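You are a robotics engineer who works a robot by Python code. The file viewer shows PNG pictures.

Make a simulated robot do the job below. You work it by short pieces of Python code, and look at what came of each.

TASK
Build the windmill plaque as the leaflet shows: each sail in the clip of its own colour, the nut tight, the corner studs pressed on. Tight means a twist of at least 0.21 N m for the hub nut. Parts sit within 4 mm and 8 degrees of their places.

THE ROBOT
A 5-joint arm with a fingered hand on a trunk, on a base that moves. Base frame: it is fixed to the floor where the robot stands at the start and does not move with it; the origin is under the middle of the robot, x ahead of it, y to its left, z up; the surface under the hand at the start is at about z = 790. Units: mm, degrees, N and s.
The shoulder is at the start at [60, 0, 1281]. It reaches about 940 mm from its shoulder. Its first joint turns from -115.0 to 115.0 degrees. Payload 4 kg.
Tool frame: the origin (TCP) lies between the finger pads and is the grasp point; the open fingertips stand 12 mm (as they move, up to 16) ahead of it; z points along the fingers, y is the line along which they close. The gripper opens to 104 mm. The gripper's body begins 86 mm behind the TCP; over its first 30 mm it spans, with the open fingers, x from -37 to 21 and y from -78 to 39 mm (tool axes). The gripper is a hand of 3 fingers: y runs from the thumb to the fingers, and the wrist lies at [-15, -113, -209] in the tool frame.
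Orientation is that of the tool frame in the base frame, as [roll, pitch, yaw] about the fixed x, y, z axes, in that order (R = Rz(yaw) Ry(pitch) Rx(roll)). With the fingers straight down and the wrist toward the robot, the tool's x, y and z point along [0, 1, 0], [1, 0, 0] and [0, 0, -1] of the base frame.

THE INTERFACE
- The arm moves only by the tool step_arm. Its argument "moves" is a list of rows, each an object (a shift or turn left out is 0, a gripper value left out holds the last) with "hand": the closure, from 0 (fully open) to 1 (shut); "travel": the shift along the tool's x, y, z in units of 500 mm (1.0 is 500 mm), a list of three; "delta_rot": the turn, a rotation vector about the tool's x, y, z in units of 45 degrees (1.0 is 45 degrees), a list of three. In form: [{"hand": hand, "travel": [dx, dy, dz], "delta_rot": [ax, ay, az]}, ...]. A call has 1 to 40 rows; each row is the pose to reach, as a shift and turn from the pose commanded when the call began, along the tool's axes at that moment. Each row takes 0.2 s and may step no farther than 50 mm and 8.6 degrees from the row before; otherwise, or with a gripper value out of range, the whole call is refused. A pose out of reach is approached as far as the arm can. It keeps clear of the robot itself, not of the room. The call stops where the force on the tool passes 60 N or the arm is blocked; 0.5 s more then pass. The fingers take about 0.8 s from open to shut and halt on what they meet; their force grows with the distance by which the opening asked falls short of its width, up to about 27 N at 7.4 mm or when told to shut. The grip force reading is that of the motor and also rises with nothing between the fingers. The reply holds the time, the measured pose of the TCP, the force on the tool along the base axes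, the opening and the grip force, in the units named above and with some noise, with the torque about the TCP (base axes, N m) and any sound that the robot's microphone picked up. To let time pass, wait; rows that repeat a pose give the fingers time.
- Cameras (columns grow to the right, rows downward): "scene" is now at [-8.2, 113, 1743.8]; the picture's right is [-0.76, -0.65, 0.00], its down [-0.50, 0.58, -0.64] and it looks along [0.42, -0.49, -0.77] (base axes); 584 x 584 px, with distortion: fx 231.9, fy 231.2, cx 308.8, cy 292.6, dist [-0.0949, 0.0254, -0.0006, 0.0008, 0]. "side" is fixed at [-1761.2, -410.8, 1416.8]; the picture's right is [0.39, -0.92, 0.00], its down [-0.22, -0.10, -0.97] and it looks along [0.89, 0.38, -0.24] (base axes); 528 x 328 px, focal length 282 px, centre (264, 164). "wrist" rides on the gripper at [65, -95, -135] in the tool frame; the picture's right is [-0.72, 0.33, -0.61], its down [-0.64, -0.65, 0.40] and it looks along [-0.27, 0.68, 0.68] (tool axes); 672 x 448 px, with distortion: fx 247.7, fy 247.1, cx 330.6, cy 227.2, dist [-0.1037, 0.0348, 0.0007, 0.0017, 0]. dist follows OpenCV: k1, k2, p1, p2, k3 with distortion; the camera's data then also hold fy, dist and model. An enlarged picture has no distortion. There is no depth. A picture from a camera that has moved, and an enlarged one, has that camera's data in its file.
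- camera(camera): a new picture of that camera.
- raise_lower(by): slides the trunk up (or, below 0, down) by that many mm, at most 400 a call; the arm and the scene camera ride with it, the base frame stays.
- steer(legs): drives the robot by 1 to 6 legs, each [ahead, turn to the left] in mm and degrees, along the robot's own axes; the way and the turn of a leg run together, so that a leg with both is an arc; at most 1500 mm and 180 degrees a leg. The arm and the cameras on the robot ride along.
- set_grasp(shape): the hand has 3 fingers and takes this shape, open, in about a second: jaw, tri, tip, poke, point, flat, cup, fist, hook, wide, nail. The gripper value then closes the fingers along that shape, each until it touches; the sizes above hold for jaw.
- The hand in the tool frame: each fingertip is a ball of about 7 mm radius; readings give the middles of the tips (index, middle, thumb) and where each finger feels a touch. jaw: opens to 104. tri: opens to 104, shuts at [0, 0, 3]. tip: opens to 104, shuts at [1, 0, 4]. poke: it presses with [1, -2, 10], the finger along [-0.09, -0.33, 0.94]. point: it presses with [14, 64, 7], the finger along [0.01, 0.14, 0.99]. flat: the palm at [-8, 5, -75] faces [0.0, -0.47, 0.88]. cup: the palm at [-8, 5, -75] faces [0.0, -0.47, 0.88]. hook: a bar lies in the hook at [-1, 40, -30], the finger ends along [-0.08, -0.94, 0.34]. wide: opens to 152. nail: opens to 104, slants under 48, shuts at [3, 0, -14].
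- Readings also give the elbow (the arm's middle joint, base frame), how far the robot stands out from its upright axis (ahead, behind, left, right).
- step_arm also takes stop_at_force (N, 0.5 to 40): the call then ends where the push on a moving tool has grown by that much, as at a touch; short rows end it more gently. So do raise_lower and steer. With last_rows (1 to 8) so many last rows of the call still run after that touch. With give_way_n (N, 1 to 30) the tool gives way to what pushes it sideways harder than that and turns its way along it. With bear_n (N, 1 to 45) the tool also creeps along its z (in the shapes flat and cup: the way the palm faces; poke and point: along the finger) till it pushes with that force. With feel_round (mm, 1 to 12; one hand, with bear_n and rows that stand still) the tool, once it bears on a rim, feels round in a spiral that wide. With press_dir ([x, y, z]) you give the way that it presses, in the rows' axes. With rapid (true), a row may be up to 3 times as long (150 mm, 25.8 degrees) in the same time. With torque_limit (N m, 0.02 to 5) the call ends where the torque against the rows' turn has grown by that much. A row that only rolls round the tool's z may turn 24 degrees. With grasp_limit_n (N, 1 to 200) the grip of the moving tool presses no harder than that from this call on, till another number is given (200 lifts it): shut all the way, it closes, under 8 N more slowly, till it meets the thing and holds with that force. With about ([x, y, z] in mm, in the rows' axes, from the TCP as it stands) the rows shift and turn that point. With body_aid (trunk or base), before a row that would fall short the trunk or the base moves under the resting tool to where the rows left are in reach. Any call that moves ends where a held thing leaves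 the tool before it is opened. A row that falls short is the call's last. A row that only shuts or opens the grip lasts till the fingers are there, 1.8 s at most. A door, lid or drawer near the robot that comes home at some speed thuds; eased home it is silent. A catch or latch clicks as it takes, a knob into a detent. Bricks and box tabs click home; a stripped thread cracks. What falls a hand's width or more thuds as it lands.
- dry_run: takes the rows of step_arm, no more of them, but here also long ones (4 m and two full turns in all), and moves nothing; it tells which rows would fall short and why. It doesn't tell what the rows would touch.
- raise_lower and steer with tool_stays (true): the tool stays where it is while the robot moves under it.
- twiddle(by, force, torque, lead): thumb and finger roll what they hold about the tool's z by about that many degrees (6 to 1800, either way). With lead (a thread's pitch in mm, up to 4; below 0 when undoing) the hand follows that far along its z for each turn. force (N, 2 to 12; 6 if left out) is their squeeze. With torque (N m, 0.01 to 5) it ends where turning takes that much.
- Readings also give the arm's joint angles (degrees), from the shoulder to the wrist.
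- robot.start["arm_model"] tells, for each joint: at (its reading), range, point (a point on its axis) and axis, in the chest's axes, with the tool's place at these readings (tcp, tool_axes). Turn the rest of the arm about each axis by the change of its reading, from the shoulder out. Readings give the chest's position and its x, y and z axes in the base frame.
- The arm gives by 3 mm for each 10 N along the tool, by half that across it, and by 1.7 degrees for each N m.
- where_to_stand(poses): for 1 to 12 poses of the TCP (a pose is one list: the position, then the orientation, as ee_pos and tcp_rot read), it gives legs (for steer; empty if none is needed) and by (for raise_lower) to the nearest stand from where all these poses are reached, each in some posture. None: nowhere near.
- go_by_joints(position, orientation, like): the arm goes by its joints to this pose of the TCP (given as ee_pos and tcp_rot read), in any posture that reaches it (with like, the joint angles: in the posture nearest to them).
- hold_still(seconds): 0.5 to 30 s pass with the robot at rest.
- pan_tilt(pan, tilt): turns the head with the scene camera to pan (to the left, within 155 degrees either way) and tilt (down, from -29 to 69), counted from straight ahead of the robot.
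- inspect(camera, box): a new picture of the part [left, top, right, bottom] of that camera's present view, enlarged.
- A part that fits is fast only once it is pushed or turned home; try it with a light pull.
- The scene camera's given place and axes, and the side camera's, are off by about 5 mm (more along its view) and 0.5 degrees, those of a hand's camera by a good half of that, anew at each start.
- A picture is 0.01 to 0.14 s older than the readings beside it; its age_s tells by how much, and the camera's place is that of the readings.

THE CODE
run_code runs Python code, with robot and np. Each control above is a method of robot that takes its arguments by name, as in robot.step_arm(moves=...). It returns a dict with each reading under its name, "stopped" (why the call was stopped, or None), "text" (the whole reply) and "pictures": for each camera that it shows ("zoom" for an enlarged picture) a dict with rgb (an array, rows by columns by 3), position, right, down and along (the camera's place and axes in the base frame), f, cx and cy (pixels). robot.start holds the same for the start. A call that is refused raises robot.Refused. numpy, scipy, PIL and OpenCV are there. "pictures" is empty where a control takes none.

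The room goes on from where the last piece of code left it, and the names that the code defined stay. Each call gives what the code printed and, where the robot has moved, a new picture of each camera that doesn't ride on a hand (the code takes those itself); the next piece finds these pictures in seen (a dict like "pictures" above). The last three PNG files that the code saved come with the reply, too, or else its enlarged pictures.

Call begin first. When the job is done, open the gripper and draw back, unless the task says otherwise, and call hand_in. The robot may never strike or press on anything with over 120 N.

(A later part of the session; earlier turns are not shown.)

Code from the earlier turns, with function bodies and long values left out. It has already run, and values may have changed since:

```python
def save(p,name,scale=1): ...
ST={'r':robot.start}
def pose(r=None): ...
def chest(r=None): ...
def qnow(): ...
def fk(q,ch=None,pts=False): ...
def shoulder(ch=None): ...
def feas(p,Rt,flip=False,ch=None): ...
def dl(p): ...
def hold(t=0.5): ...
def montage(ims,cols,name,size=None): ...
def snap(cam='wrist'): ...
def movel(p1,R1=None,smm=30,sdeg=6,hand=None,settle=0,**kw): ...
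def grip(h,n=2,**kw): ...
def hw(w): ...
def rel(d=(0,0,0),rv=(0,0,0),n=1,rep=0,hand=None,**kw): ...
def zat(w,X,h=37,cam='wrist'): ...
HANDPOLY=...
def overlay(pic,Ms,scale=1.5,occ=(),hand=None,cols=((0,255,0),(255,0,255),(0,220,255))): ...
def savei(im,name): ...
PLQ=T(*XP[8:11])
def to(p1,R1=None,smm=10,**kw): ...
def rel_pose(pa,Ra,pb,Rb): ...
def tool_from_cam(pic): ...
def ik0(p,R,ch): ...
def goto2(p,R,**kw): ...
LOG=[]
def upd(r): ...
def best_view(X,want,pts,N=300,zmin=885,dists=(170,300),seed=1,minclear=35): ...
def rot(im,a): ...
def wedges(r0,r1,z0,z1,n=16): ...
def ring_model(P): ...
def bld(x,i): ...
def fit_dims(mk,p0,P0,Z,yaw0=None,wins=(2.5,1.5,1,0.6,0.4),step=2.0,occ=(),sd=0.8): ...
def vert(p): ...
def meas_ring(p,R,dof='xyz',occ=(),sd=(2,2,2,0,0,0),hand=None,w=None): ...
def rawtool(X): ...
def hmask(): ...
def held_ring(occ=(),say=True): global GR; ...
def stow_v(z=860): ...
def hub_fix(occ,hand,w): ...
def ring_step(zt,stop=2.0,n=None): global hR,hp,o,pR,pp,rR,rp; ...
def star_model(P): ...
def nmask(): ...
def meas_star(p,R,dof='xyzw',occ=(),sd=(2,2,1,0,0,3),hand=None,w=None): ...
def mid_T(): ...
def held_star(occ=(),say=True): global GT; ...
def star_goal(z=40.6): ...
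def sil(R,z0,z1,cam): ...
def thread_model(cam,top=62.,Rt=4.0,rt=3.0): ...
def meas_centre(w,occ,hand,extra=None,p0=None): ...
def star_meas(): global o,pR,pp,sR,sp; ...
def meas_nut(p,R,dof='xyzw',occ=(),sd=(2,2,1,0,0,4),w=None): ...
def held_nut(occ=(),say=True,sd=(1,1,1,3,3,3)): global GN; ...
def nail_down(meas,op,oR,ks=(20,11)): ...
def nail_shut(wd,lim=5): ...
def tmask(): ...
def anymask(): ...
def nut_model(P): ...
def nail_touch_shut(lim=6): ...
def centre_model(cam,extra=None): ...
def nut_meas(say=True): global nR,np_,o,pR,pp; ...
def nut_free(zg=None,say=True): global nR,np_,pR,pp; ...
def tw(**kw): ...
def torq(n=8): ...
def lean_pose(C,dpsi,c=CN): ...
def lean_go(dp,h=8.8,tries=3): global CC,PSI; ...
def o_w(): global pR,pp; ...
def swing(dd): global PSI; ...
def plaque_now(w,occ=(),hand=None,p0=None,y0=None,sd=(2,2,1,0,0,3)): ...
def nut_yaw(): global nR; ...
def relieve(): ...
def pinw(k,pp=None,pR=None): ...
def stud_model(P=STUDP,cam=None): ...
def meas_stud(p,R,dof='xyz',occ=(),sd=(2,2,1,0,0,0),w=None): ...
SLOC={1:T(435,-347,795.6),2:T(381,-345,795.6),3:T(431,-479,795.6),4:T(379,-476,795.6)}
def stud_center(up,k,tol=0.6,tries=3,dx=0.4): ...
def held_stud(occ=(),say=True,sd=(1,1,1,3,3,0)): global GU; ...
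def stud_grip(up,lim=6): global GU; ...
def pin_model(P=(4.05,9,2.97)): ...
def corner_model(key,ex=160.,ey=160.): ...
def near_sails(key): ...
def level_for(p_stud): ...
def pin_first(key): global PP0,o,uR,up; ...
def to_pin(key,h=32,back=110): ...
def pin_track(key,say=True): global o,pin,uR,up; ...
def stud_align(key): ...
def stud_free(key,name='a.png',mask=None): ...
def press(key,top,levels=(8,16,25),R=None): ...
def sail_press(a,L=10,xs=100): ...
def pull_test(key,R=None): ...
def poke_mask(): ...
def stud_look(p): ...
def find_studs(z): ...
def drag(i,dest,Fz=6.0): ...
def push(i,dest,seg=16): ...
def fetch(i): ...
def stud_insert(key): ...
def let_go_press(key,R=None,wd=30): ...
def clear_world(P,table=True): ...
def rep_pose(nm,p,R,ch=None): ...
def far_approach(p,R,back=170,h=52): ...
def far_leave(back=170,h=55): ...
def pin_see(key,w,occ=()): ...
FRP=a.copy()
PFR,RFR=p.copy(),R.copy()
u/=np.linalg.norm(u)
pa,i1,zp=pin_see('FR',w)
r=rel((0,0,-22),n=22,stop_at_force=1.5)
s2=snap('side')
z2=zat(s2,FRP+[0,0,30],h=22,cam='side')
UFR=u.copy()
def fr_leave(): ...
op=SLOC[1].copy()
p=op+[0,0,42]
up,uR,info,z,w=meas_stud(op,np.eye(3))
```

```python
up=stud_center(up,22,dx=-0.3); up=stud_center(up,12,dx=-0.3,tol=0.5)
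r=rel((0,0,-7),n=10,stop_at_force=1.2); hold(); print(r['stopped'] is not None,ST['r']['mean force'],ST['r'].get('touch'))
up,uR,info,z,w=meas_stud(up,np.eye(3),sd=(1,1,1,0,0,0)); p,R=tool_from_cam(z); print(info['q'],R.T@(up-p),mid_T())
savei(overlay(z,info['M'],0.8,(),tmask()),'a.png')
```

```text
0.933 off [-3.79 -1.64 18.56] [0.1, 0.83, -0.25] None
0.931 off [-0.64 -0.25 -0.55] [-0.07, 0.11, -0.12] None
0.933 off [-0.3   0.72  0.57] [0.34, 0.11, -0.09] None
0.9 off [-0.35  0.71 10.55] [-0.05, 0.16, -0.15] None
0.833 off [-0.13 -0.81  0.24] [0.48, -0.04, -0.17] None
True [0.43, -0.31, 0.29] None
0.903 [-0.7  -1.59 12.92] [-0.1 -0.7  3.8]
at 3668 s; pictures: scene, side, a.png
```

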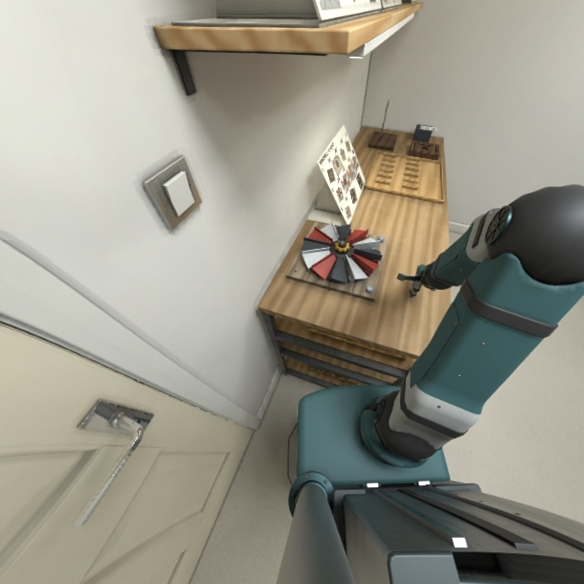

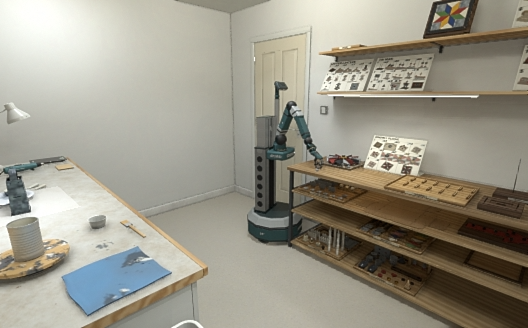

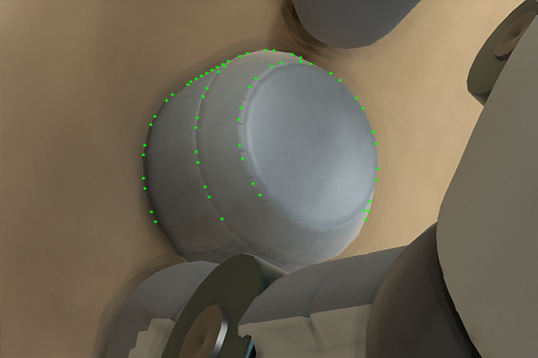

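```python
grip(hw(28),n=3); r=rel((0,0,-3),n=6,stop_at_force=1.5); hold(); print(r['stopped'] is not None,ST['r']['mean force'],ST['r'].get('touch'))
r=upd(robot.step_arm(moves=[{'hand':1.0}]*3,bear_n=2,grasp_limit_n=5)); hold(); r=ST['r']; print(r['mean force'],r['width'],r['gripper_force'],r['fingertips'],r.get('touch'))
up,uR,info,z,w=meas_stud(up,np.eye(3),sd=(1.5,1.5,1,0,0,0)); GU=rel_pose(*tool_from_cam(z),up,uR); print(info['q'],GU[0],GU[0]-mid_T())
rel((0,0,5),n=3); o=held_stud(); hold(10); o=held_stud(); hold(15); o=held_stud()
savei(overlay(o[3],o[2]['M'],0.8,(),tmask()),'a.png'); print(o[0][2])
```

```text
True [0.22, -0.1, 0.71] [[0.3, 15.1, 6.2], None, [0.7, -14.1, 5.5]]
[0.3, -0.18, 2.78] 19.3 4.6 [[0.2, 16.7, 4.0], [-8.5, -2.6, -57.0], [-0.1, -17.1, 3.0]] [[0.7, 14.1, 6.4], None, [0.4, -12.2, 3.9]]
0.92 [-1.08 -0.05 12.02] [-1.13  0.15  8.52]
stud q 0.92 in tool [-1.16  0.2  12.31] axis [ 0.01 -0.01 -1.  ] tilt [0.8 0.4] w 19.1 gf 5.4 F [0.19, 0.14, -0.01] [[0.2, 13.0, 3.1], None, [0.6, -11.9, 2.8]]
stud q 0.875 in tool [-1.19  0.15 12.31] axis [ 0.02 -0.01 -1.  ] tilt [0.8 0. ] w 19.1 gf 5.2 F [0.11, -0.49, -0.06] [[-0.4, 13.3, 2.6], None, [1.2, -10.9, 2.9]]
stud q 0.88 in tool [-1.25  0.64 11.59] axis [ 0.   -0.02 -1.  ] tilt [0.5 1. ] w 23.3 gf 5.4 F [-0.2, -0.03, -0.31] [[-1.0, 12.8, 2.3], None, [0.5, -11.1, 1.7]]
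793.7408485672555
at 3701 s; pictures: scene, side, a.png
```

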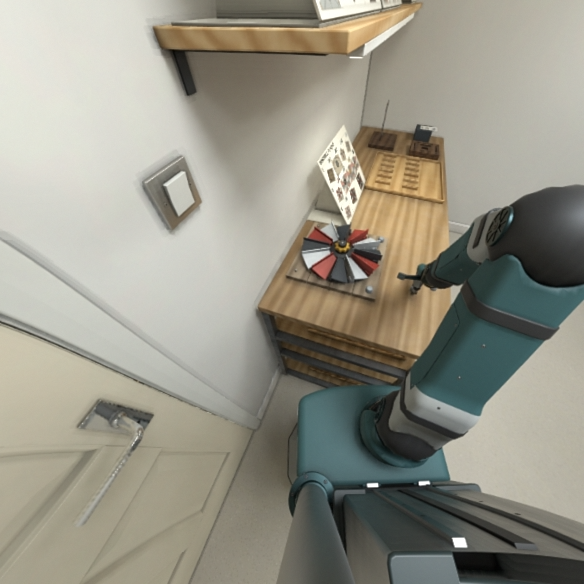

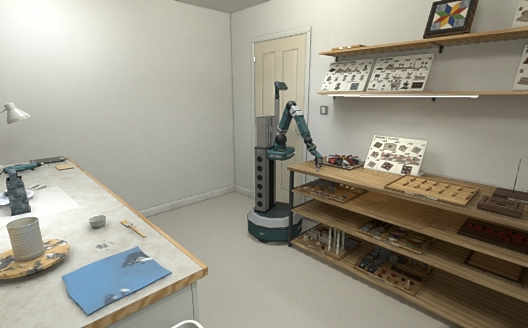

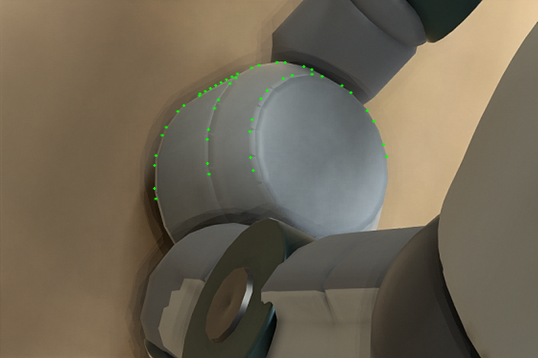

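```python
for l in LOG[-8:]: print(l)
for k in range(3):
    hold(8); o=held_stud(); print(ST['r']['fingertips'])
savei(overlay(o[3],o[2]['M'],0.8,(),tmask()),'a.png'); print(o[0][2])
```

```text
(3673.2, 19.3, 4.6, [[0.2, 16.7, 4.0], [-8.5, -2.6, -57.0], [-0.1, -17.1, 3.0]], [[0.7, 14.1, 6.4], None, [0.4, -12.2, 3.9]], None, [])
(3673.7, 19.3, 4.8, [[0.2, 16.7, 4.0], [-8.5, -2.6, -57.0], [-0.1, -17.1, 3.0]], [[-0.3, 13.4, 6.3], None, [0.6, -11.8, 3.6]], None, [])
(3674.6, 19.1, 4.8, [[-0.2, 17.6, 4.4], [-8.5, -2.6, -57.0], [-0.1, -17.1, 3.0]], [[-0.9, 12.1, 3.2], None, [0.5, -10.9, 3.3]], None, [])
(3675.1, 19.1, 5.4, [[-0.2, 17.6, 4.4], [-8.5, -2.6, -57.0], [-0.1, -17.1, 3.0]], [[0.2, 13.0, 3.1], None, [0.6, -11.9, 2.8]], None, [])
(3685.1, 19.1, 5.0, [[-0.2, 17.6, 4.4], [-8.5, -2.6, -57.0], [-0.1, -17.1, 3.0]], [[-0.1, 13.0, 3.0], None, [0.9, -11.7, 3.3]], None, [])
(3685.6, 19.1, 5.2, [[-0.2, 17.6, 4.4], [-8.5, -2.6, -57.0], [-0.1, -17.1, 3.0]], [[-0.4, 13.3, 2.6], None, [1.2, -10.9, 2.9]], None, [])
(3700.6, 23.3, 5.2, [[-0.1, 17.6, 3.3], [-8.5, -2.6, -57.0], [-0.4, -16.4, 1.9]], [[-1.2, 13.9, 3.2], None, [0.6, -11.0, 2.3]], None, [])
(3701.1, 23.3, 5.4, [[-0.1, 17.6, 3.3], [-8.5, -2.6, -57.0], [-0.4, -16.4, 1.9]], [[-1.0, 12.8, 2.3], None, [0.5, -11.1, 1.7]], None, [])
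stud q 0.88 in tool [-1.24  0.63 11.57] axis [ 0.   -0.02 -1.  ] tilt [0.5 1.1] w 23.3 gf 5.1 F [0.02, -0.36, -0.19] [[-1.1, 13.1, 2.9], None, [0.1, -11.3, 1.5]]
[[-0.1, 17.6, 3.3], [-8.5, -2.6, -57.0], [-0.4, -16.4, 1.9]]
stud q 0.88 in tool [-1.25  0.66 11.6 ] axis [ 0.   -0.02 -1.  ] tilt [0.6 1.1] w 23.3 gf 5.0 F [-0.07, -0.16, -0.28] [[-1.0, 13.0, 2.4], None, [-0.1, -10.2, 2.0]]
[[-0.1, 17.6, 3.3], [-8.5, -2.6, -57.0], [-0.4, -16.4, 1.9]]
stud q 0.88 in tool [-1.27  0.69 11.63] axis [ 0.   -0.02 -1.  ] tilt [0.6 1.1] w 23.3 gf 4.9 F [0.08, 0.09, -0.14] [[-1.0, 13.1, 3.1], None, [0.0, -11.7, 1.7]]
[[-0.1, 17.6, 3.3], [-8.5, -2.6, -57.0], [-0.4, -16.4, 1.9]]
793.6931073034218
at 3727 s; pictures: scene, side, a.png
```

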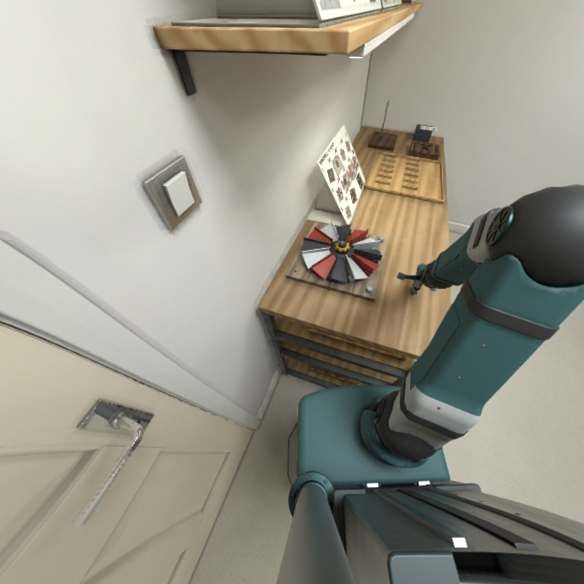

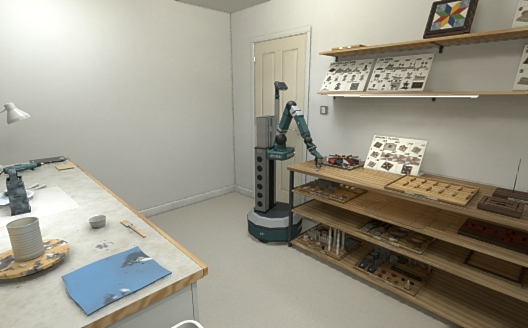

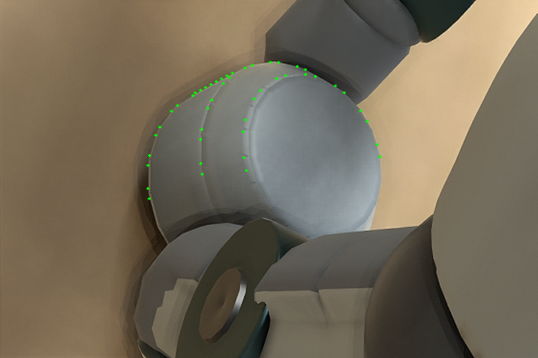

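```python
_nmask0=nmask
def nmask():
    if ST['r']['shape']=='nail': return _nmask0()
    f=np.array(ST['r']['fingertips']); t=rawtool(f[2])[0]; u=rawtool(f[0])[0]
    return np.array([t+(-16,0),t+(-11,-13),t+(8,-18),t+(30,-17),(352,t[1]-20),(356,262),u+(12,10),u+(-4,14),u+(-13,5),u+(-11,-10),u+(15,-45),(400,160),(672,160),(672,448),(330,448),t+(15,30),t+(-15,16)])
def fr_in(p,R,h):
    goto2(np.r_[(p+UFR*170)[:2],PLQ[2]+100],R,minclear=12,smm=18,sdeg=3.0)
    r=movel(np.r_[(p+UFR*70)[:2],PLQ[2]+82],R,smm=12,stop_at_force=3); assert not r['stopped']
    r=movel(np.r_[(p+UFR*22)[:2],PLQ[2]+71],R,smm=6,stop_at_force=2.5); assert not r['stopped']
    r=movel(np.r_[p[:2],PLQ[2]+52],R,smm=4,stop_at_force=2.2); assert not r['stopped']
    if h<52: r=movel(np.r_[p[:2],PLQ[2]+h],R,smm=3,stop_at_force=2); assert not r['stopped']
p0=pose()[0]; movel([p0[0],p0[1],915],smm=12); o=held_stud()
p,R=level_for(pa+[0,0,20]); print(R.T@RFR)
fr_in(p,R,46)
o=held_stud(); w=o[4]; save(zat(w,pa+[0,0,15],h=60),'b.png')
```

```text
stud q 0.88 in tool [-1.1   0.49 11.23] axis [-0.01 -0.03 -1.  ] tilt [0.4 1.9] w 23.3 gf 4.8 F [-0.26, -0.21, -0.2] [[-0.6, 12.9, 2.2], None, [-0.2, -10.9, 2.3]]
[[ 1.   -0.   -0.  ]
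 [ 0.    1.    0.03]
 [-0.   -0.03  1.  ]]
stud q 0.846 in tool [-1.54  0.89 12.77] axis [-0.03  0.02 -1.  ] tilt [-1.5 -3.4] w 21.2 gf 5.0 F [-0.28, -0.2, 0.49] [[-1.1, 11.8, 3.4], None, [0.5, -10.0, 2.6]]
at 3745 s; pictures: scene, side, b.png
```

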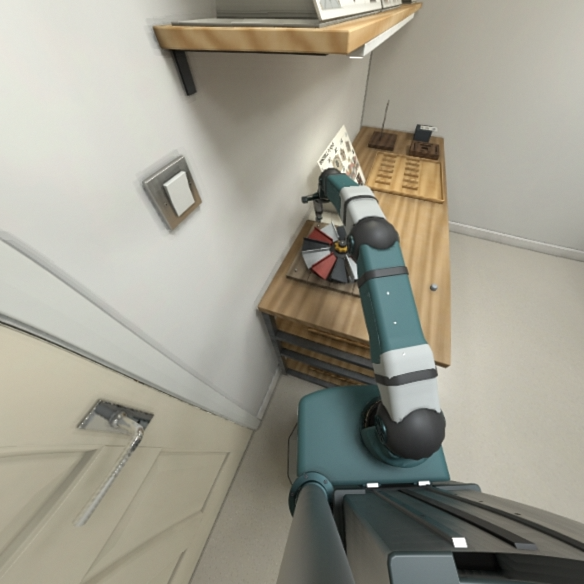

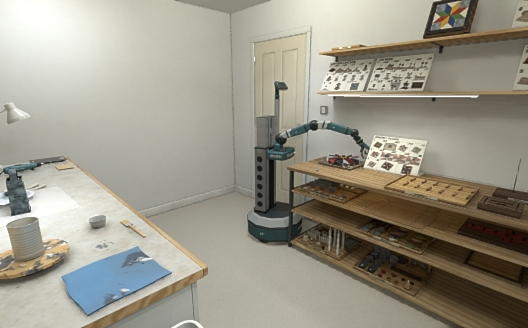

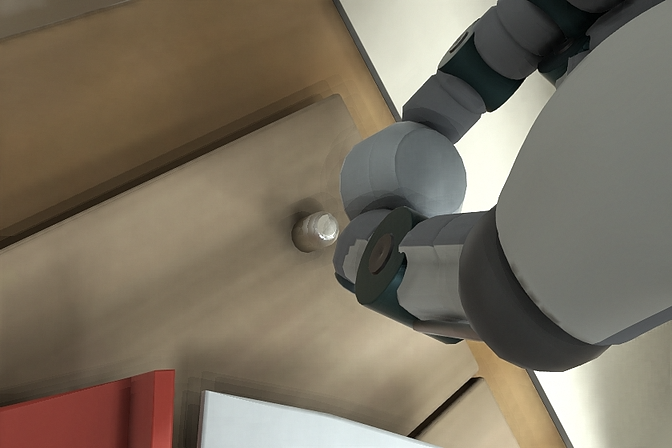

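```python
pin=pin_first('FR'); 
import shutil; shutil.copy('a.png','b.png')
print(GU[0],GU[1][:,2],ST['r']['width'])
```

```text
pin [ 131.67 -129.91   -0.  ] 28 40 edges [159.41 159.15] 75 76 stud-pin [ 1.93 -2.75 31.65] tilt [-0.  -3.8]
[-1.59  0.99 12.91] [-0.03  0.02 -1.  ] 21.2
at 3746 s; pictures: scene, side, a.png, b.png
```

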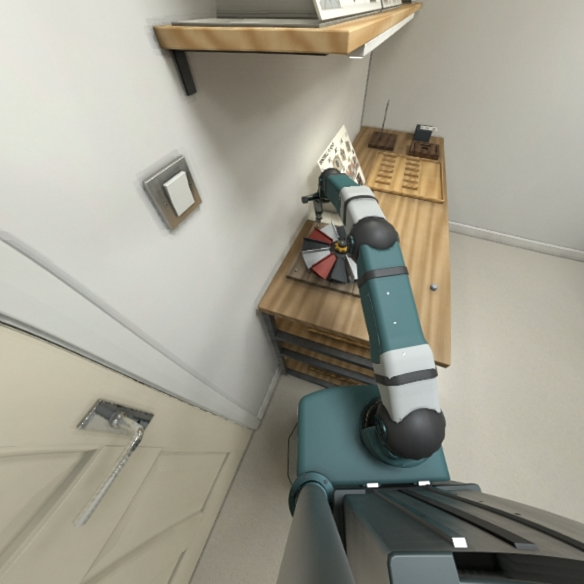

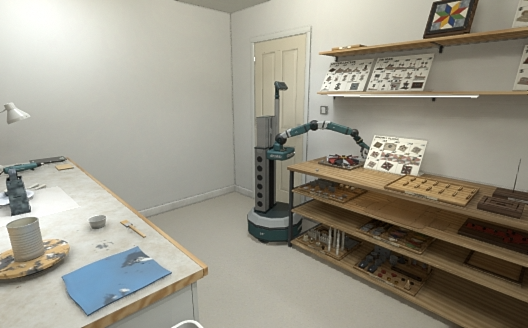

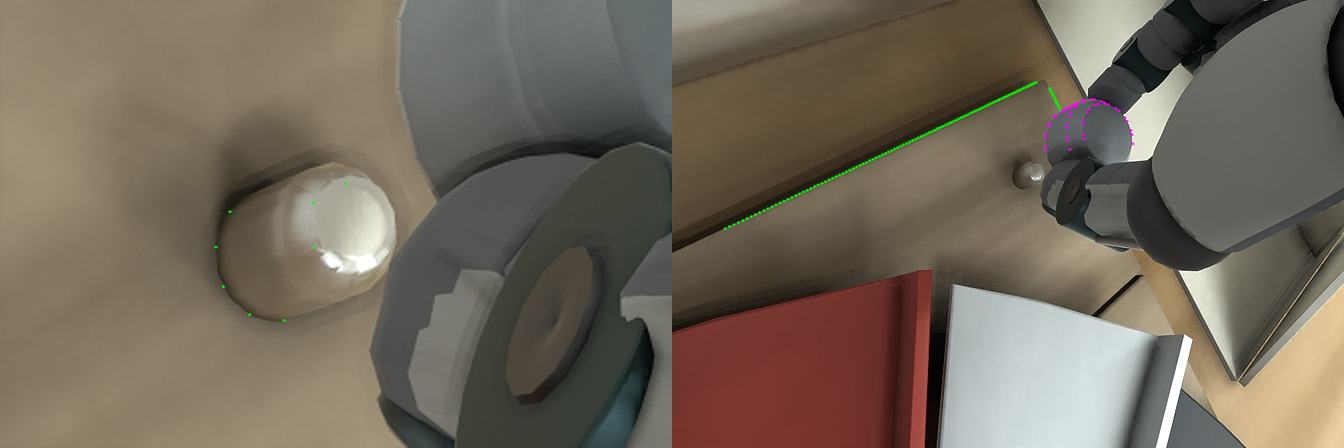

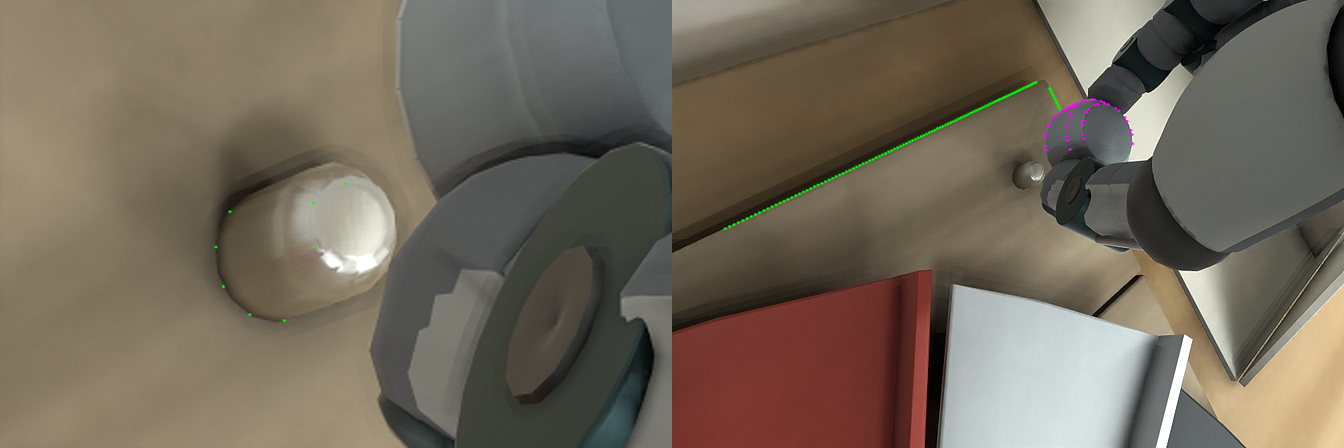

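```python
p,R=level_for(pin+[0,0,20]); pc,Rc=pose(); print(p-pc)
r=to(p,R,smm=3,stop_at_force=2); print(r['stopped']); pin_track('FR')
ok=stud_align('FR'); print(ok)
```

```text
[ -1.1    2.   -11.75]
None
stud-pin [ 0.95 -0.69 21.86] tilt [-1.6  1.2] q 0.815 109 111 F [-0.13, 0.13, -0.46] in tool [-1.05  0.19 11.71] w 21.2
stud-pin [-0.22  0.67 12.69] tilt [-1.8  1. ] q 0.852 96 98 F [0.01, 0.08, 0.16] in tool [-0.83 -0.21 11.17] w 21.2
stud-pin [-0.    0.39 10.58] tilt [-1.9 -0.6] q 0.8 96 96 F [0.13, -0.27, 0.38] in tool [-0.55 -0.62 11.39] w 21.0
stud-pin [-0.52 -0.56 13.12] tilt [-1.8 -0.3] q 0.76 99 101 F [-0.14, -0.1, -0.01] in tool [-0.43 -0.82 11.05] w 21.0
stud-pin [ 0.63 -0.58 11.55] tilt [-1.8 -0.2] q 0.84 96 96 F [0.0, 0.33, 0.04] in tool [-0.4  -0.89 10.95] w 21.0
stud-pin [-0.63  0.72 12.16] tilt [-1.9 -0.5] q 0.84 96 97 F [-0.07, -0.28, -0.25] in tool [-0.42 -0.87 11.03] w 21.0
True
at 3754 s; pictures: scene, side, a.png
```

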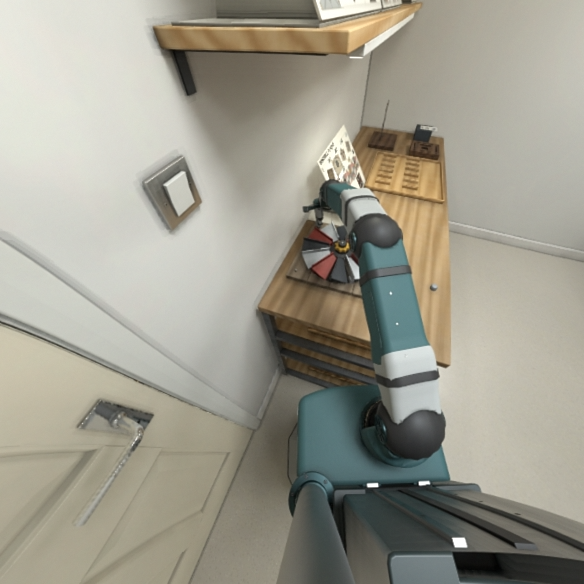

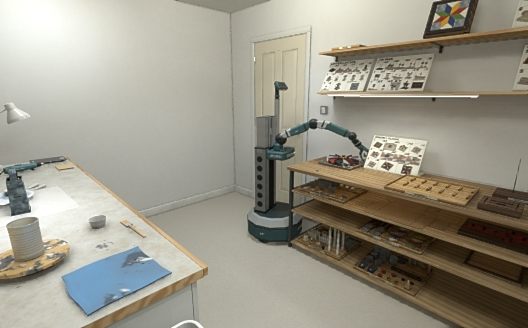

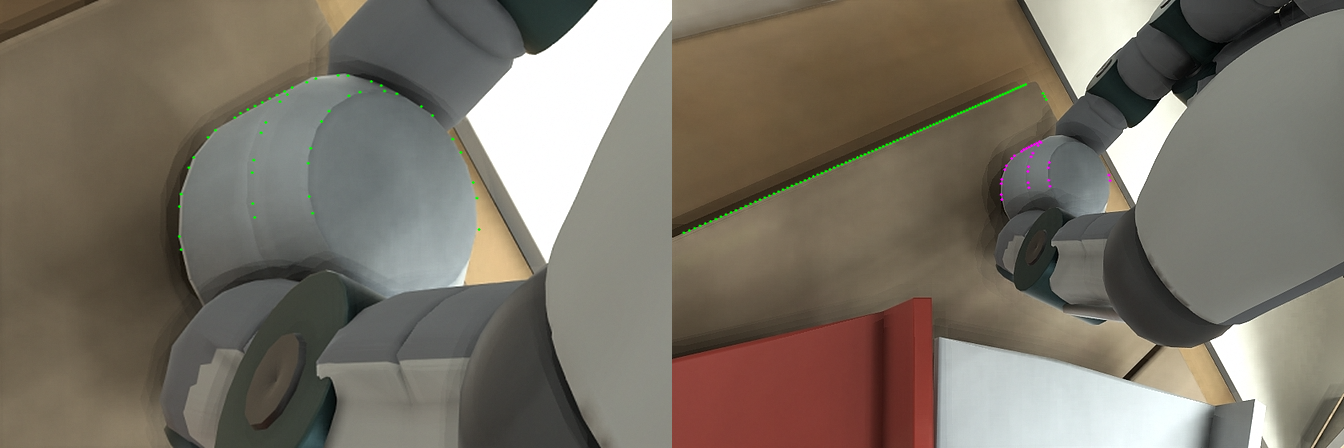

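```python
print(ST['r']['fingertips'],mid_T())
e=pin-up; e[2]=0
r=rel(e*0.4+[0,0,-12.5],n=17,stop_at_force=2.0); print(r['stopped']); pin_track('FR'); print(ST['r'].get('touch'),pose()[0][2]-PLQ[2])
```

```text
[[0.0, 17.1, 4.1], [-8.5, -2.6, -57.0], [-0.1, -16.8, 3.2]] [-0.05  0.15  3.65]
stopped in row 17: the force on the tool changed by as much as was asked; the commanded pose now lies on the row's line, as far along as the tool got
stud-pin [-0.03  0.09  0.76] tilt [-3.2 -0.5] q 0.8 96 98 F [0.73, -0.12, 0.76] in tool [-0.37 -0.76 11.12] w 19.8
[[-0.7, 12.5, 3.0], None, [1.1, -13.8, 3.4]] 12.341629348123092
at 3758 s; pictures: scene, side, a.png
```

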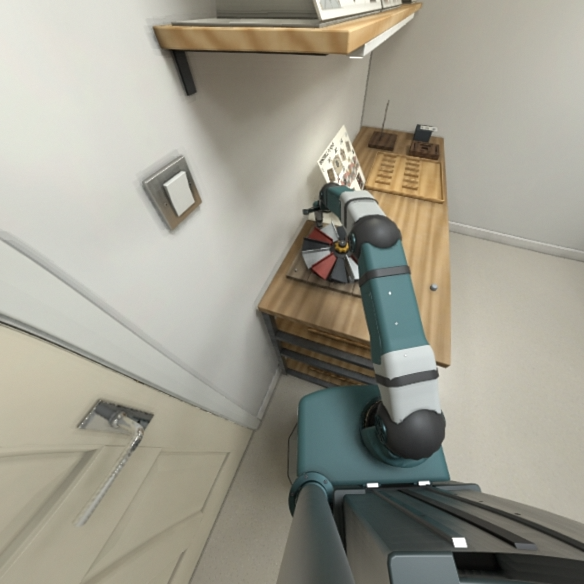

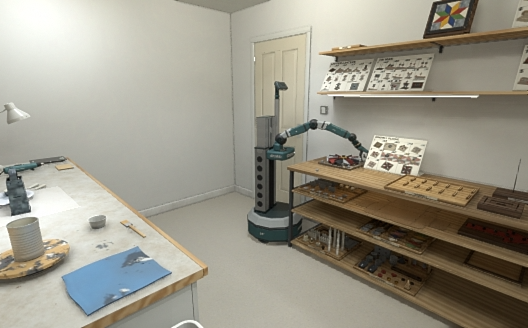

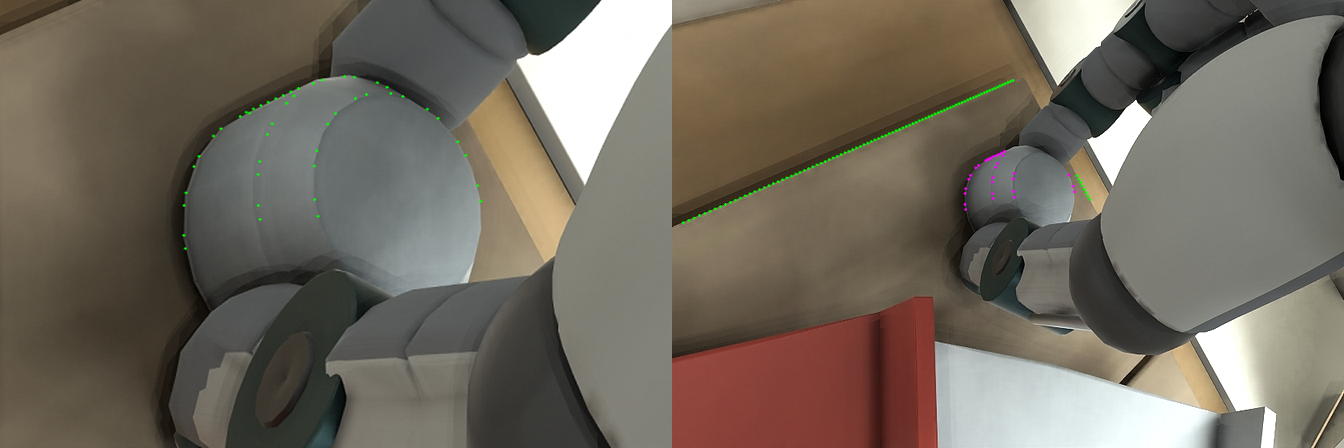

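```python
rel((0,0,0.5)); grip(hw(29),n=3); hold(); print(ST['r']['mean force'],ST['r'].get('touch'))
r=rel((0,0,33),n=11,stop_at_force=2.5); print(r['stopped'])
pin,s1,zb=stud_free('FR'); SFR=s1.copy()
fr_leave(); upd(robot.set_grasp(shape='poke')); hold(1); print(ST['r']['fingertips'])
w=snap(); save(w,'b.png')
```

```text
[-0.06, -0.14, 0.41] None
None
FR height on axis 0.73 0.742 free fit [-0.14 -1.15 -1.06] 55 72 edges 118 119
[[1.6, 1.1, 3.1], [-8.6, -4.8, -47.1], [6.2, -2.8, -41.1]]
at 3773 s; pictures: scene, side, a.png, b.png
```

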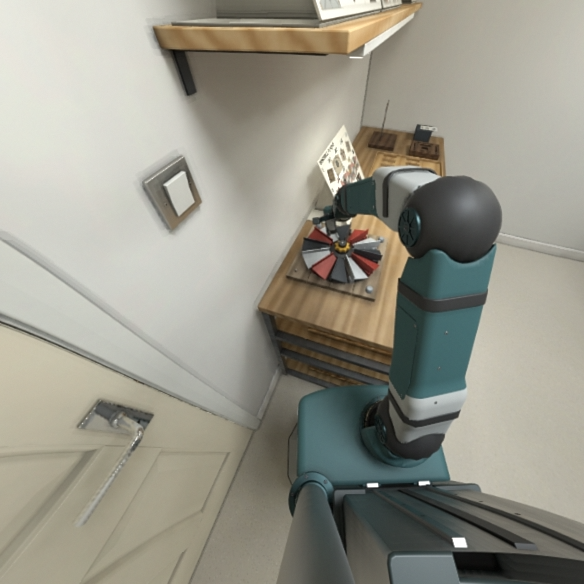

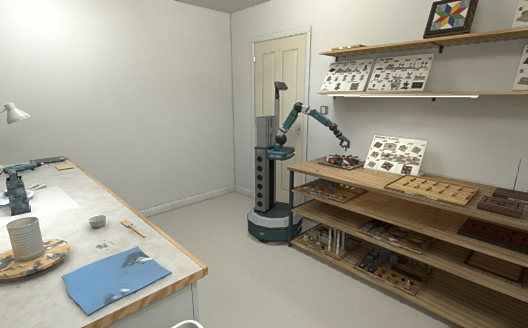

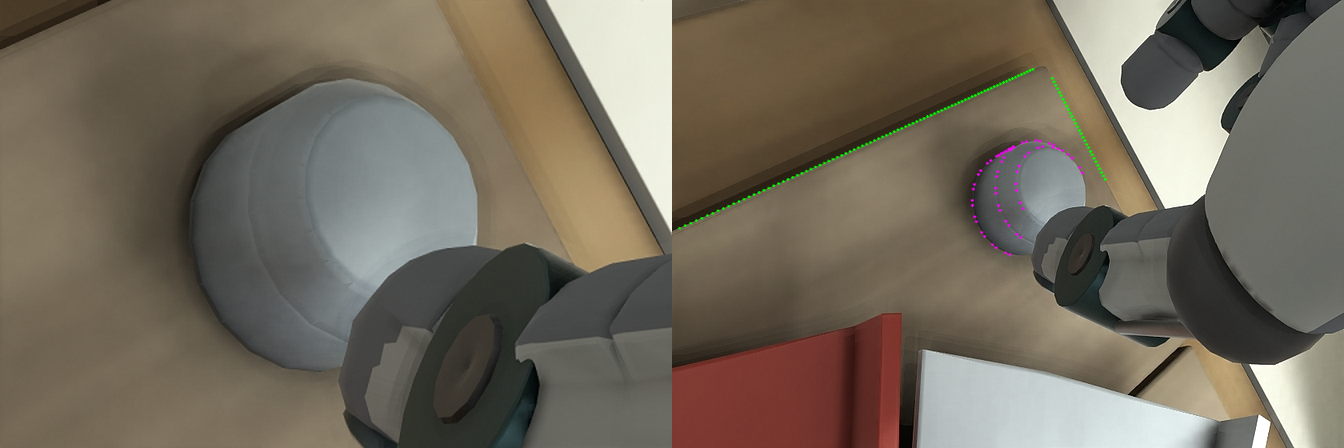

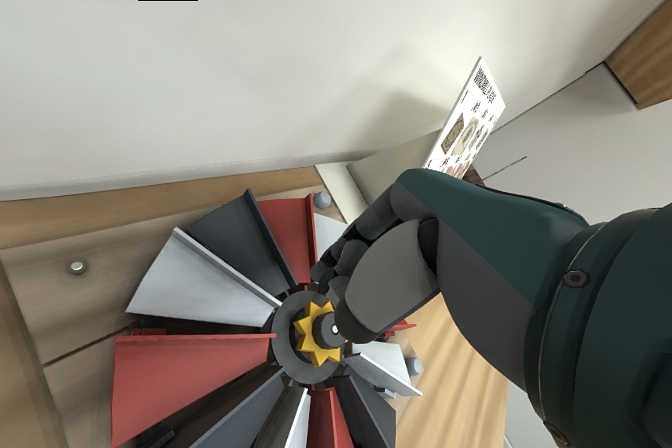

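```python
def press2(top,levels=(10,),R=None,lift=16):
    f=np.array(ST['r']['fingertips'][0]); R=vert(top) if R is None else R
    for _ in range(3): R=feas(top+[0,0,7.5]-R@f,R)
    t=top+[0,0,7.5]-R@f; r=to(t+[0,0,6],R,smm=4,stop_at_force=2); assert not r['stopped']
    hold(); p,R=pose(); e=top-(p+R@f); print('off',R.T@e)
    if np.linalg.norm(e[:2])>1.5: rel(np.r_[e[:2],0],n=2)
    r=rel((0,0,-12),n=12,stop_at_force=2.5); hold(); z0=pose()[0][2]; print('touch',r['stopped'] is not None,ST['r'].get('touch'),ST['r']['mean force'])
    for L in levels:
        R=pose()[1]; r=upd(robot.step_arm(moves=[{'travel':[0,0,0]}]*8,bear_n=L,press_dir=list(map(float,R.T@[0,0,-1.])))); hold()
        print(L,'F',ST['r']['mean force'],'dz',round(pose()[0][2]-z0,1),ST['r']['fingertips'][0],ST['r'].get('touch'),r['stopped'])
    save(zat(snap(),top,h=30),'b.png',0.7)
    rel((0,0,12),n=6); rel((0,0,lift),n=4,stop_at_force=3)
top=np.r_[pin[:2],PLQ[2]+14.8]; f=np.array(ST['r']['fingertips'][0]); R=vert(top); p=top+[0,0,7.5]-R@f; R=feas(p,R)
fr_in(p,R,52); n0=len(LOG); press2(top,levels=(10,),R=R); print('sounds',[l[6] for l in LOG[n0:] if l[6]])
pin,s1,zb=stud_free('FR',mask=HANDPOLY)
```

```text
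off [-1.85  0.09 14.55]
SOUND 3788.8 ['heard: snap']
touch True [[5.0, 2.4, 11.9], None, None] [0.18, 0.18, 0.72]
10 F [-0.12, -0.46, 10.98] dz -1.2 [1.6, -0.2, 3.3] [[3.8, 4.0, 11.6], None, None] None
sounds [['heard: snap']]
FR height on axis 0.38 0.78 free fit [ 0.09 -1.01 -1.33] 81 90 edges 110 119
at 3795 s; pictures: scene, side, b.png, a.png
```

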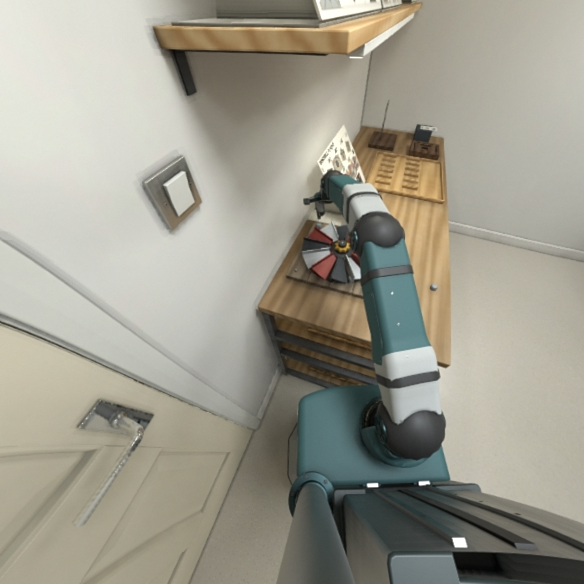

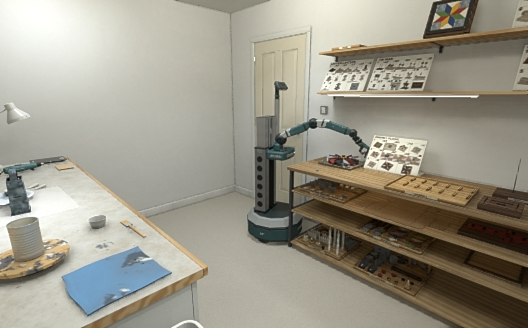

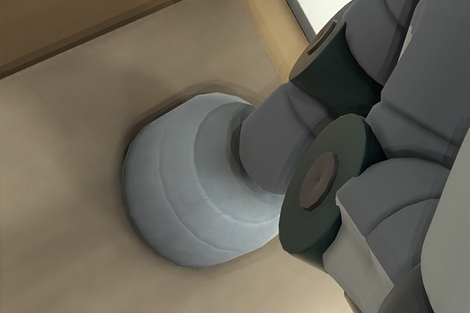

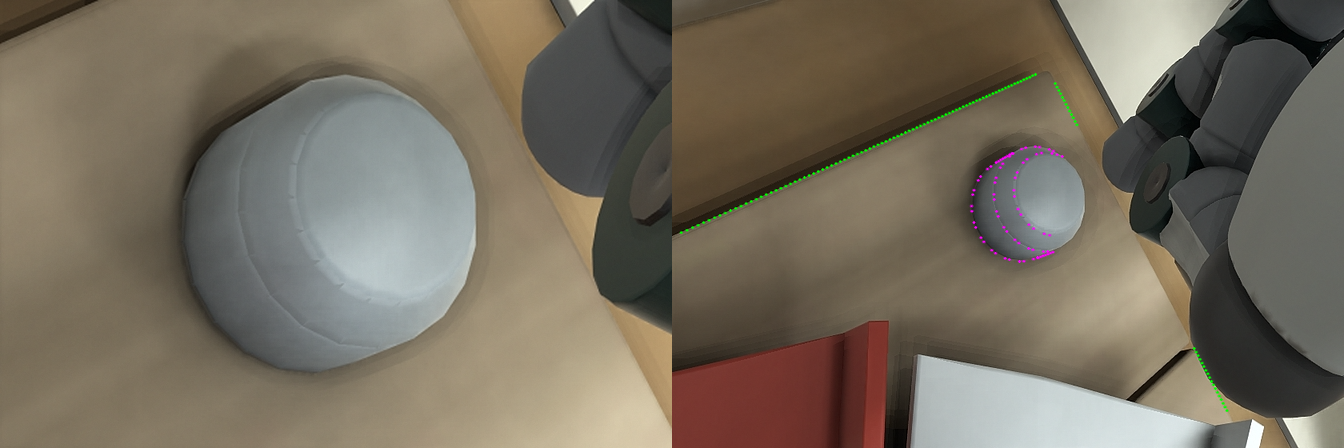

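```python
fr_leave()
P=pinw('FL'); uu=shoulder()-P; uu[2]=0; uu/=np.linalg.norm(uu); UFL=uu
for b,h in [(170,100),(110,70),(110,45),(60,45),(0,90),(0,45),(0,12),(0,-6)]:
    t=P+uu*b+[0,0,h]; print('   r from hub',np.linalg.norm((t-PLQ)[:2]).round(),dl(t).round()); rep_pose(f'{b},{h}',t,vert(t))
save(snap(),'a.png')
```

```text
r from hub 257.0 [766. 470. 910.]
170,100 az -50 rho 270 [-21. -10. 141.  12.  -0.] 0.0 0.0 elbow [ 492.  770. 1324.] clear [262, 160, 167, 306, 137, 172, 184, 169, 128, 193, 134, 211]
   r from hub 220.0 [806. 425. 880.]
110,70 az -49 rho 330 [-22.   3. 133.   7.  -0.] 0.0 0.0 elbow [ 544.  709. 1320.] clear [183, 120, 177, 273, 97, 132, 143, 129, 87, 152, 93, 171]
   r from hub 220.0 [806. 425. 855.]
110,45 az -49 rho 330 [-22.   7. 134.   2.  -0.] 0.0 0.0 elbow [ 557.  694. 1316.] clear [164, 126, 177, 266, 97, 132, 143, 129, 87, 152, 93, 171]
   r from hub 198.0 [840. 389. 855.]
60,45 az -49 rho 380 [-22.  14. 125.   5.  -0.] 0.0 0.0 elbow [ 582.  665. 1304.] clear [126, 113, 143, 254, 63, 98, 110, 96, 54, 119, 59, 137]
   r from hub 187.0 [881. 344. 900.]
0,90 az -49 rho 440 [-22.  17. 110.  15.  -0.] 0.0 0.0 elbow [ 596.  650. 1296.] clear [108, 87, 103, 249, 22, 58, 69, 56, 13, 78, 19, 97]
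   r from hub 187.0 [881. 344. 855.]
0,45 az -49 rho 440 [-22.  22. 113.   9.  -0.] 0.0 0.0 elbow [ 611.  632. 1285.] clear [89, 115, 103, 244, 22, 58, 69, 56, 13, 78, 19, 97]
   r from hub 187.0 [881. 344. 822.]
0,12 az -49 rho 440 [-22.  25. 114.   4.  -0.] 0.0 0.0 elbow [ 624.  618. 1274.] clear [76, 137, 103, 241, 22, 58, 69, 56, 13, 78, 19, 97]
   r from hub 187.0 [881. 344. 804.]
0,-6 az -49 rho 440 [-22.  27. 114.   2.  -0.] 0.0 0.0 elbow [ 631.  609. 1267.] clear [70, 150, 103, 240, 22, 58, 69, 56, 13, 78, 19, 97]
at 3802 s; pictures: scene, side, a.png
```

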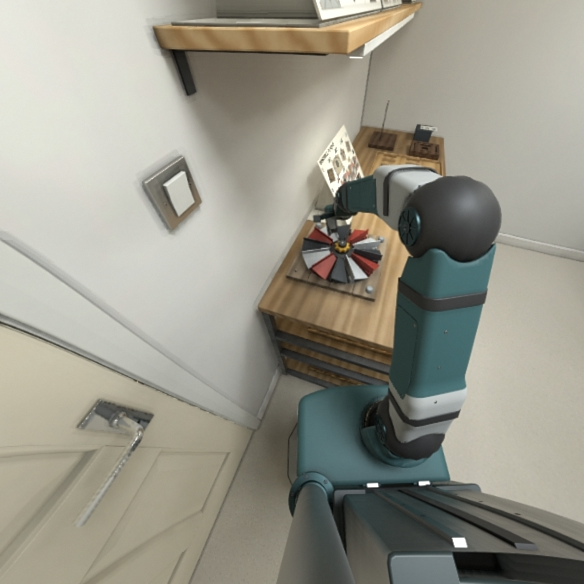

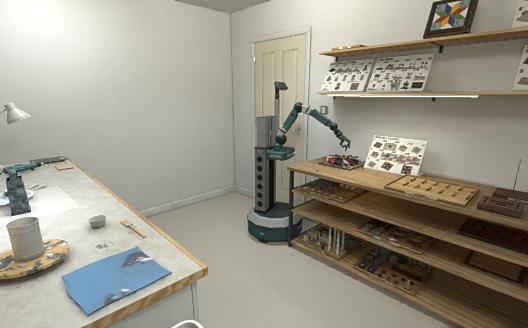

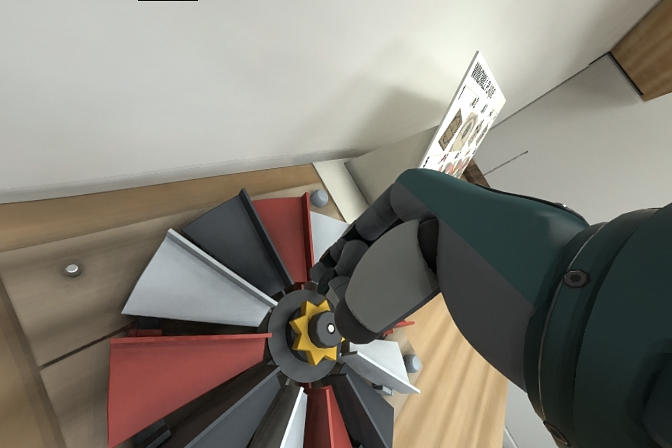

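```python
p=SLOC[2]+[0,0,125]; goto2(p,vert(p),minclear=15,smm=25,sdeg=4.5)
o=fetch(2)
```

```text
[395.43 250.27 790.55] 1.0
1.0 off [-2.86 -2.48 27.83] [0.2, 0.28, -0.18] None
0.864 off [-0.34  0.77  1.12] [0.23, 0.24, 0.13] None
True [-0.27, 0.01, 0.37] None
[-0.63, 0.78, 2.96] 17.6 5.8 [[3.3, 15.8, -14.9], [-9.0, -3.2, -57.2], [3.0, -17.1, -14.8]] [[1.8, 9.9, -10.1], None, [2.6, -12.3, -15.3]]
0.806 [ 2.1  -0.63 -6.27] [-1.05  0.02  8.58]
stud q 0.917 in tool [ 2.37 -1.11 -6.56] axis [-0.01  0.05 -1.  ] tilt [-2.3 -2.2] w 17.3 gf 5.9 F [0.01, -0.24, -0.23] [[1.0, 10.7, -11.7], None, [3.4, -11.6, -14.7]]
stud q 0.865 in tool [ 2.22 -1.42 -6.66] axis [-0.01  0.06 -1.  ] tilt [-2.4 -2.8] w 17.4 gf 6.5 F [-0.12, -0.25, 0.0] [[1.6, 11.2, -11.9], None, [3.1, -11.6, -15.1]]
at 3827 s; pictures: scene, side, a.png
```

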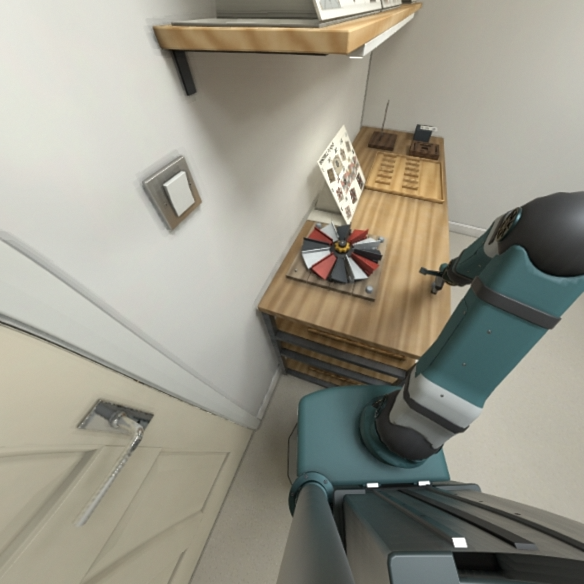

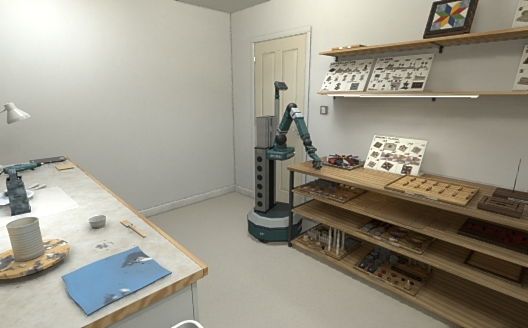

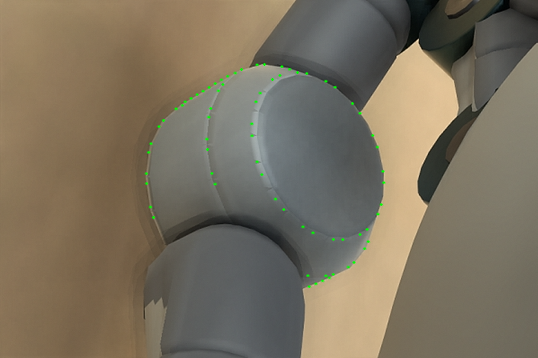

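```python
p0=pose()[0]; movel([p0[0],p0[1],900],smm=12)
p,R=level_for(pinw('FL')+[0,0,32])
t=np.r_[(p+UFL*70)[:2],PLQ[2]+88]; Rt=feas(t,R); q,ep,er=ik0(t,Rt,chest()); q0=qnow()
for s in np.linspace(0,1,7):
    pp=fk(q0+(q-q0)*s)[0]; print(dl(pp).round(),round(np.linalg.norm((pp-PLQ)[:2])))
    assert pp[2]>880
goto2(t,R,minclear=10,smm=20,sdeg=3.2)
r=movel(np.r_[(p+UFL*40)[:2],PLQ[2]+45],R,smm=8,stop_at_force=2.5); assert not r['stopped']
r=movel(p,R,smm=5,stop_at_force=2.5); assert not r['stopped']
pin=pin_first('FL'); print(GU[0],ST['r']['width'])
```

```text
[394. 251. 900.] 355
[475. 244. 900.] 274
[556. 251. 899.] 195
[634. 269. 899.] 126
[707. 300. 899.] 95
[774. 342. 899.] 131
[833. 393. 898.] 199
pin [132.21 134.08  -0.01] 46 52 edges [158.65 160.66] 95 123 stud-pin [-1.01 -1.59 31.16] tilt [-1.9 -3.1]
[ 2.61 -1.69 -6.93] 17.4
at 3840 s; pictures: scene, side, a.png
```

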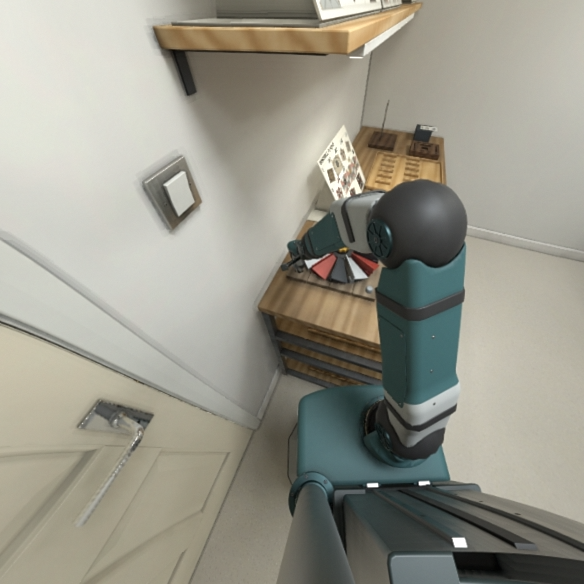

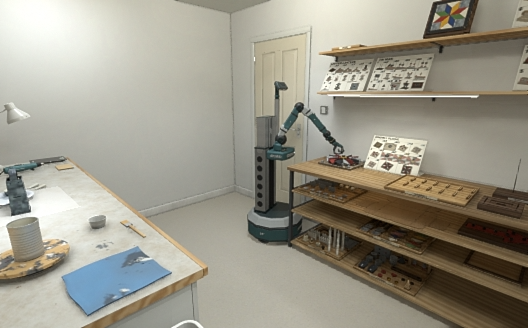

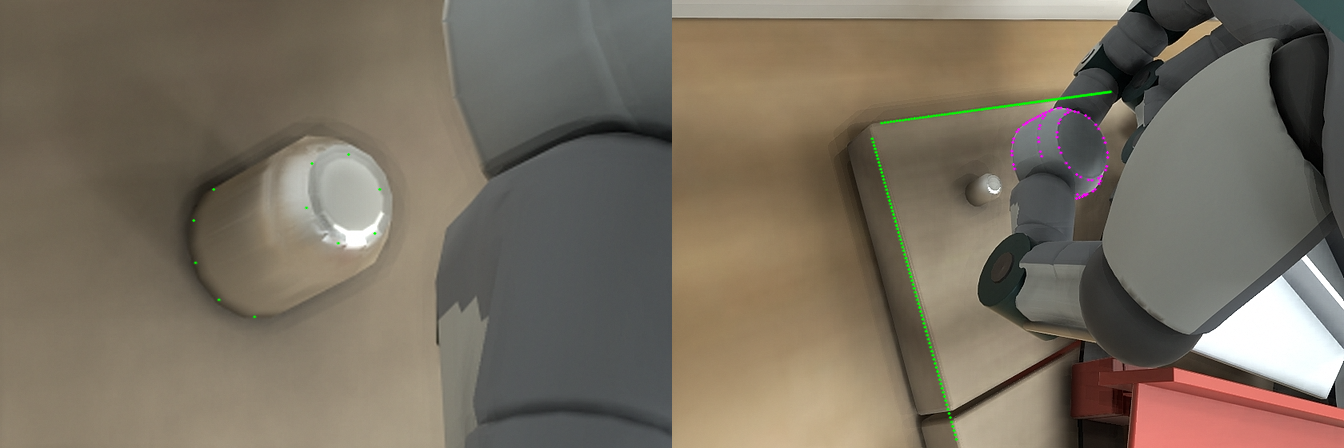

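```python
p,R=level_for(pin+[0,0,20]); r=to(p,R,smm=3,stop_at_force=2); print(r['stopped']); pin_track('FL')
ok=stud_align('FL'); print(ok)
if ok:
    e=pin-up; e[2]=0
    r=rel(e*0.4+[0,0,-13],n=17,stop_at_force=2.0); print(r['stopped']); pin_track('FL'); print(ST['r'].get('touch'),pose()[0][2]-PLQ[2])
```

```text
None
stud-pin [ 0.85 -0.18 21.67] tilt [-0.7 -2.1] q 0.763 122 124 F [-0.11, -0.21, -0.33] in tool [ 2.61 -1.97 -7.15] w 17.4
stud-pin [ 0.34  0.73 10.73] tilt [-0.5 -1.9] q 0.795 84 95 F [-0.38, -0.08, 0.42] in tool [ 2.55 -1.9  -7.09] w 17.4
stud-pin [-0.23 -0.2  11.07] tilt [-0.4 -2. ] q 0.806 91 99 F [0.37, 0.23, 0.09] in tool [ 2.57 -1.93 -7.11] w 17.4
True
stopped in row 17: the force on the tool changed by as much as was asked; the commanded pose now lies on the row's line, as far along as the tool got
stud-pin [ 0.53 -0.87  0.05] tilt [-0.5 -2.8] q 0.737 60 81 F [-0.37, 0.06, 0.99] in tool [ 2.61 -2.04 -7.17] w 17.6
[[0.4, 10.6, -11.1], None, [1.9, -12.3, -13.1]] -5.658370651876908
at 3849 s; pictures: scene, side, a.png
```

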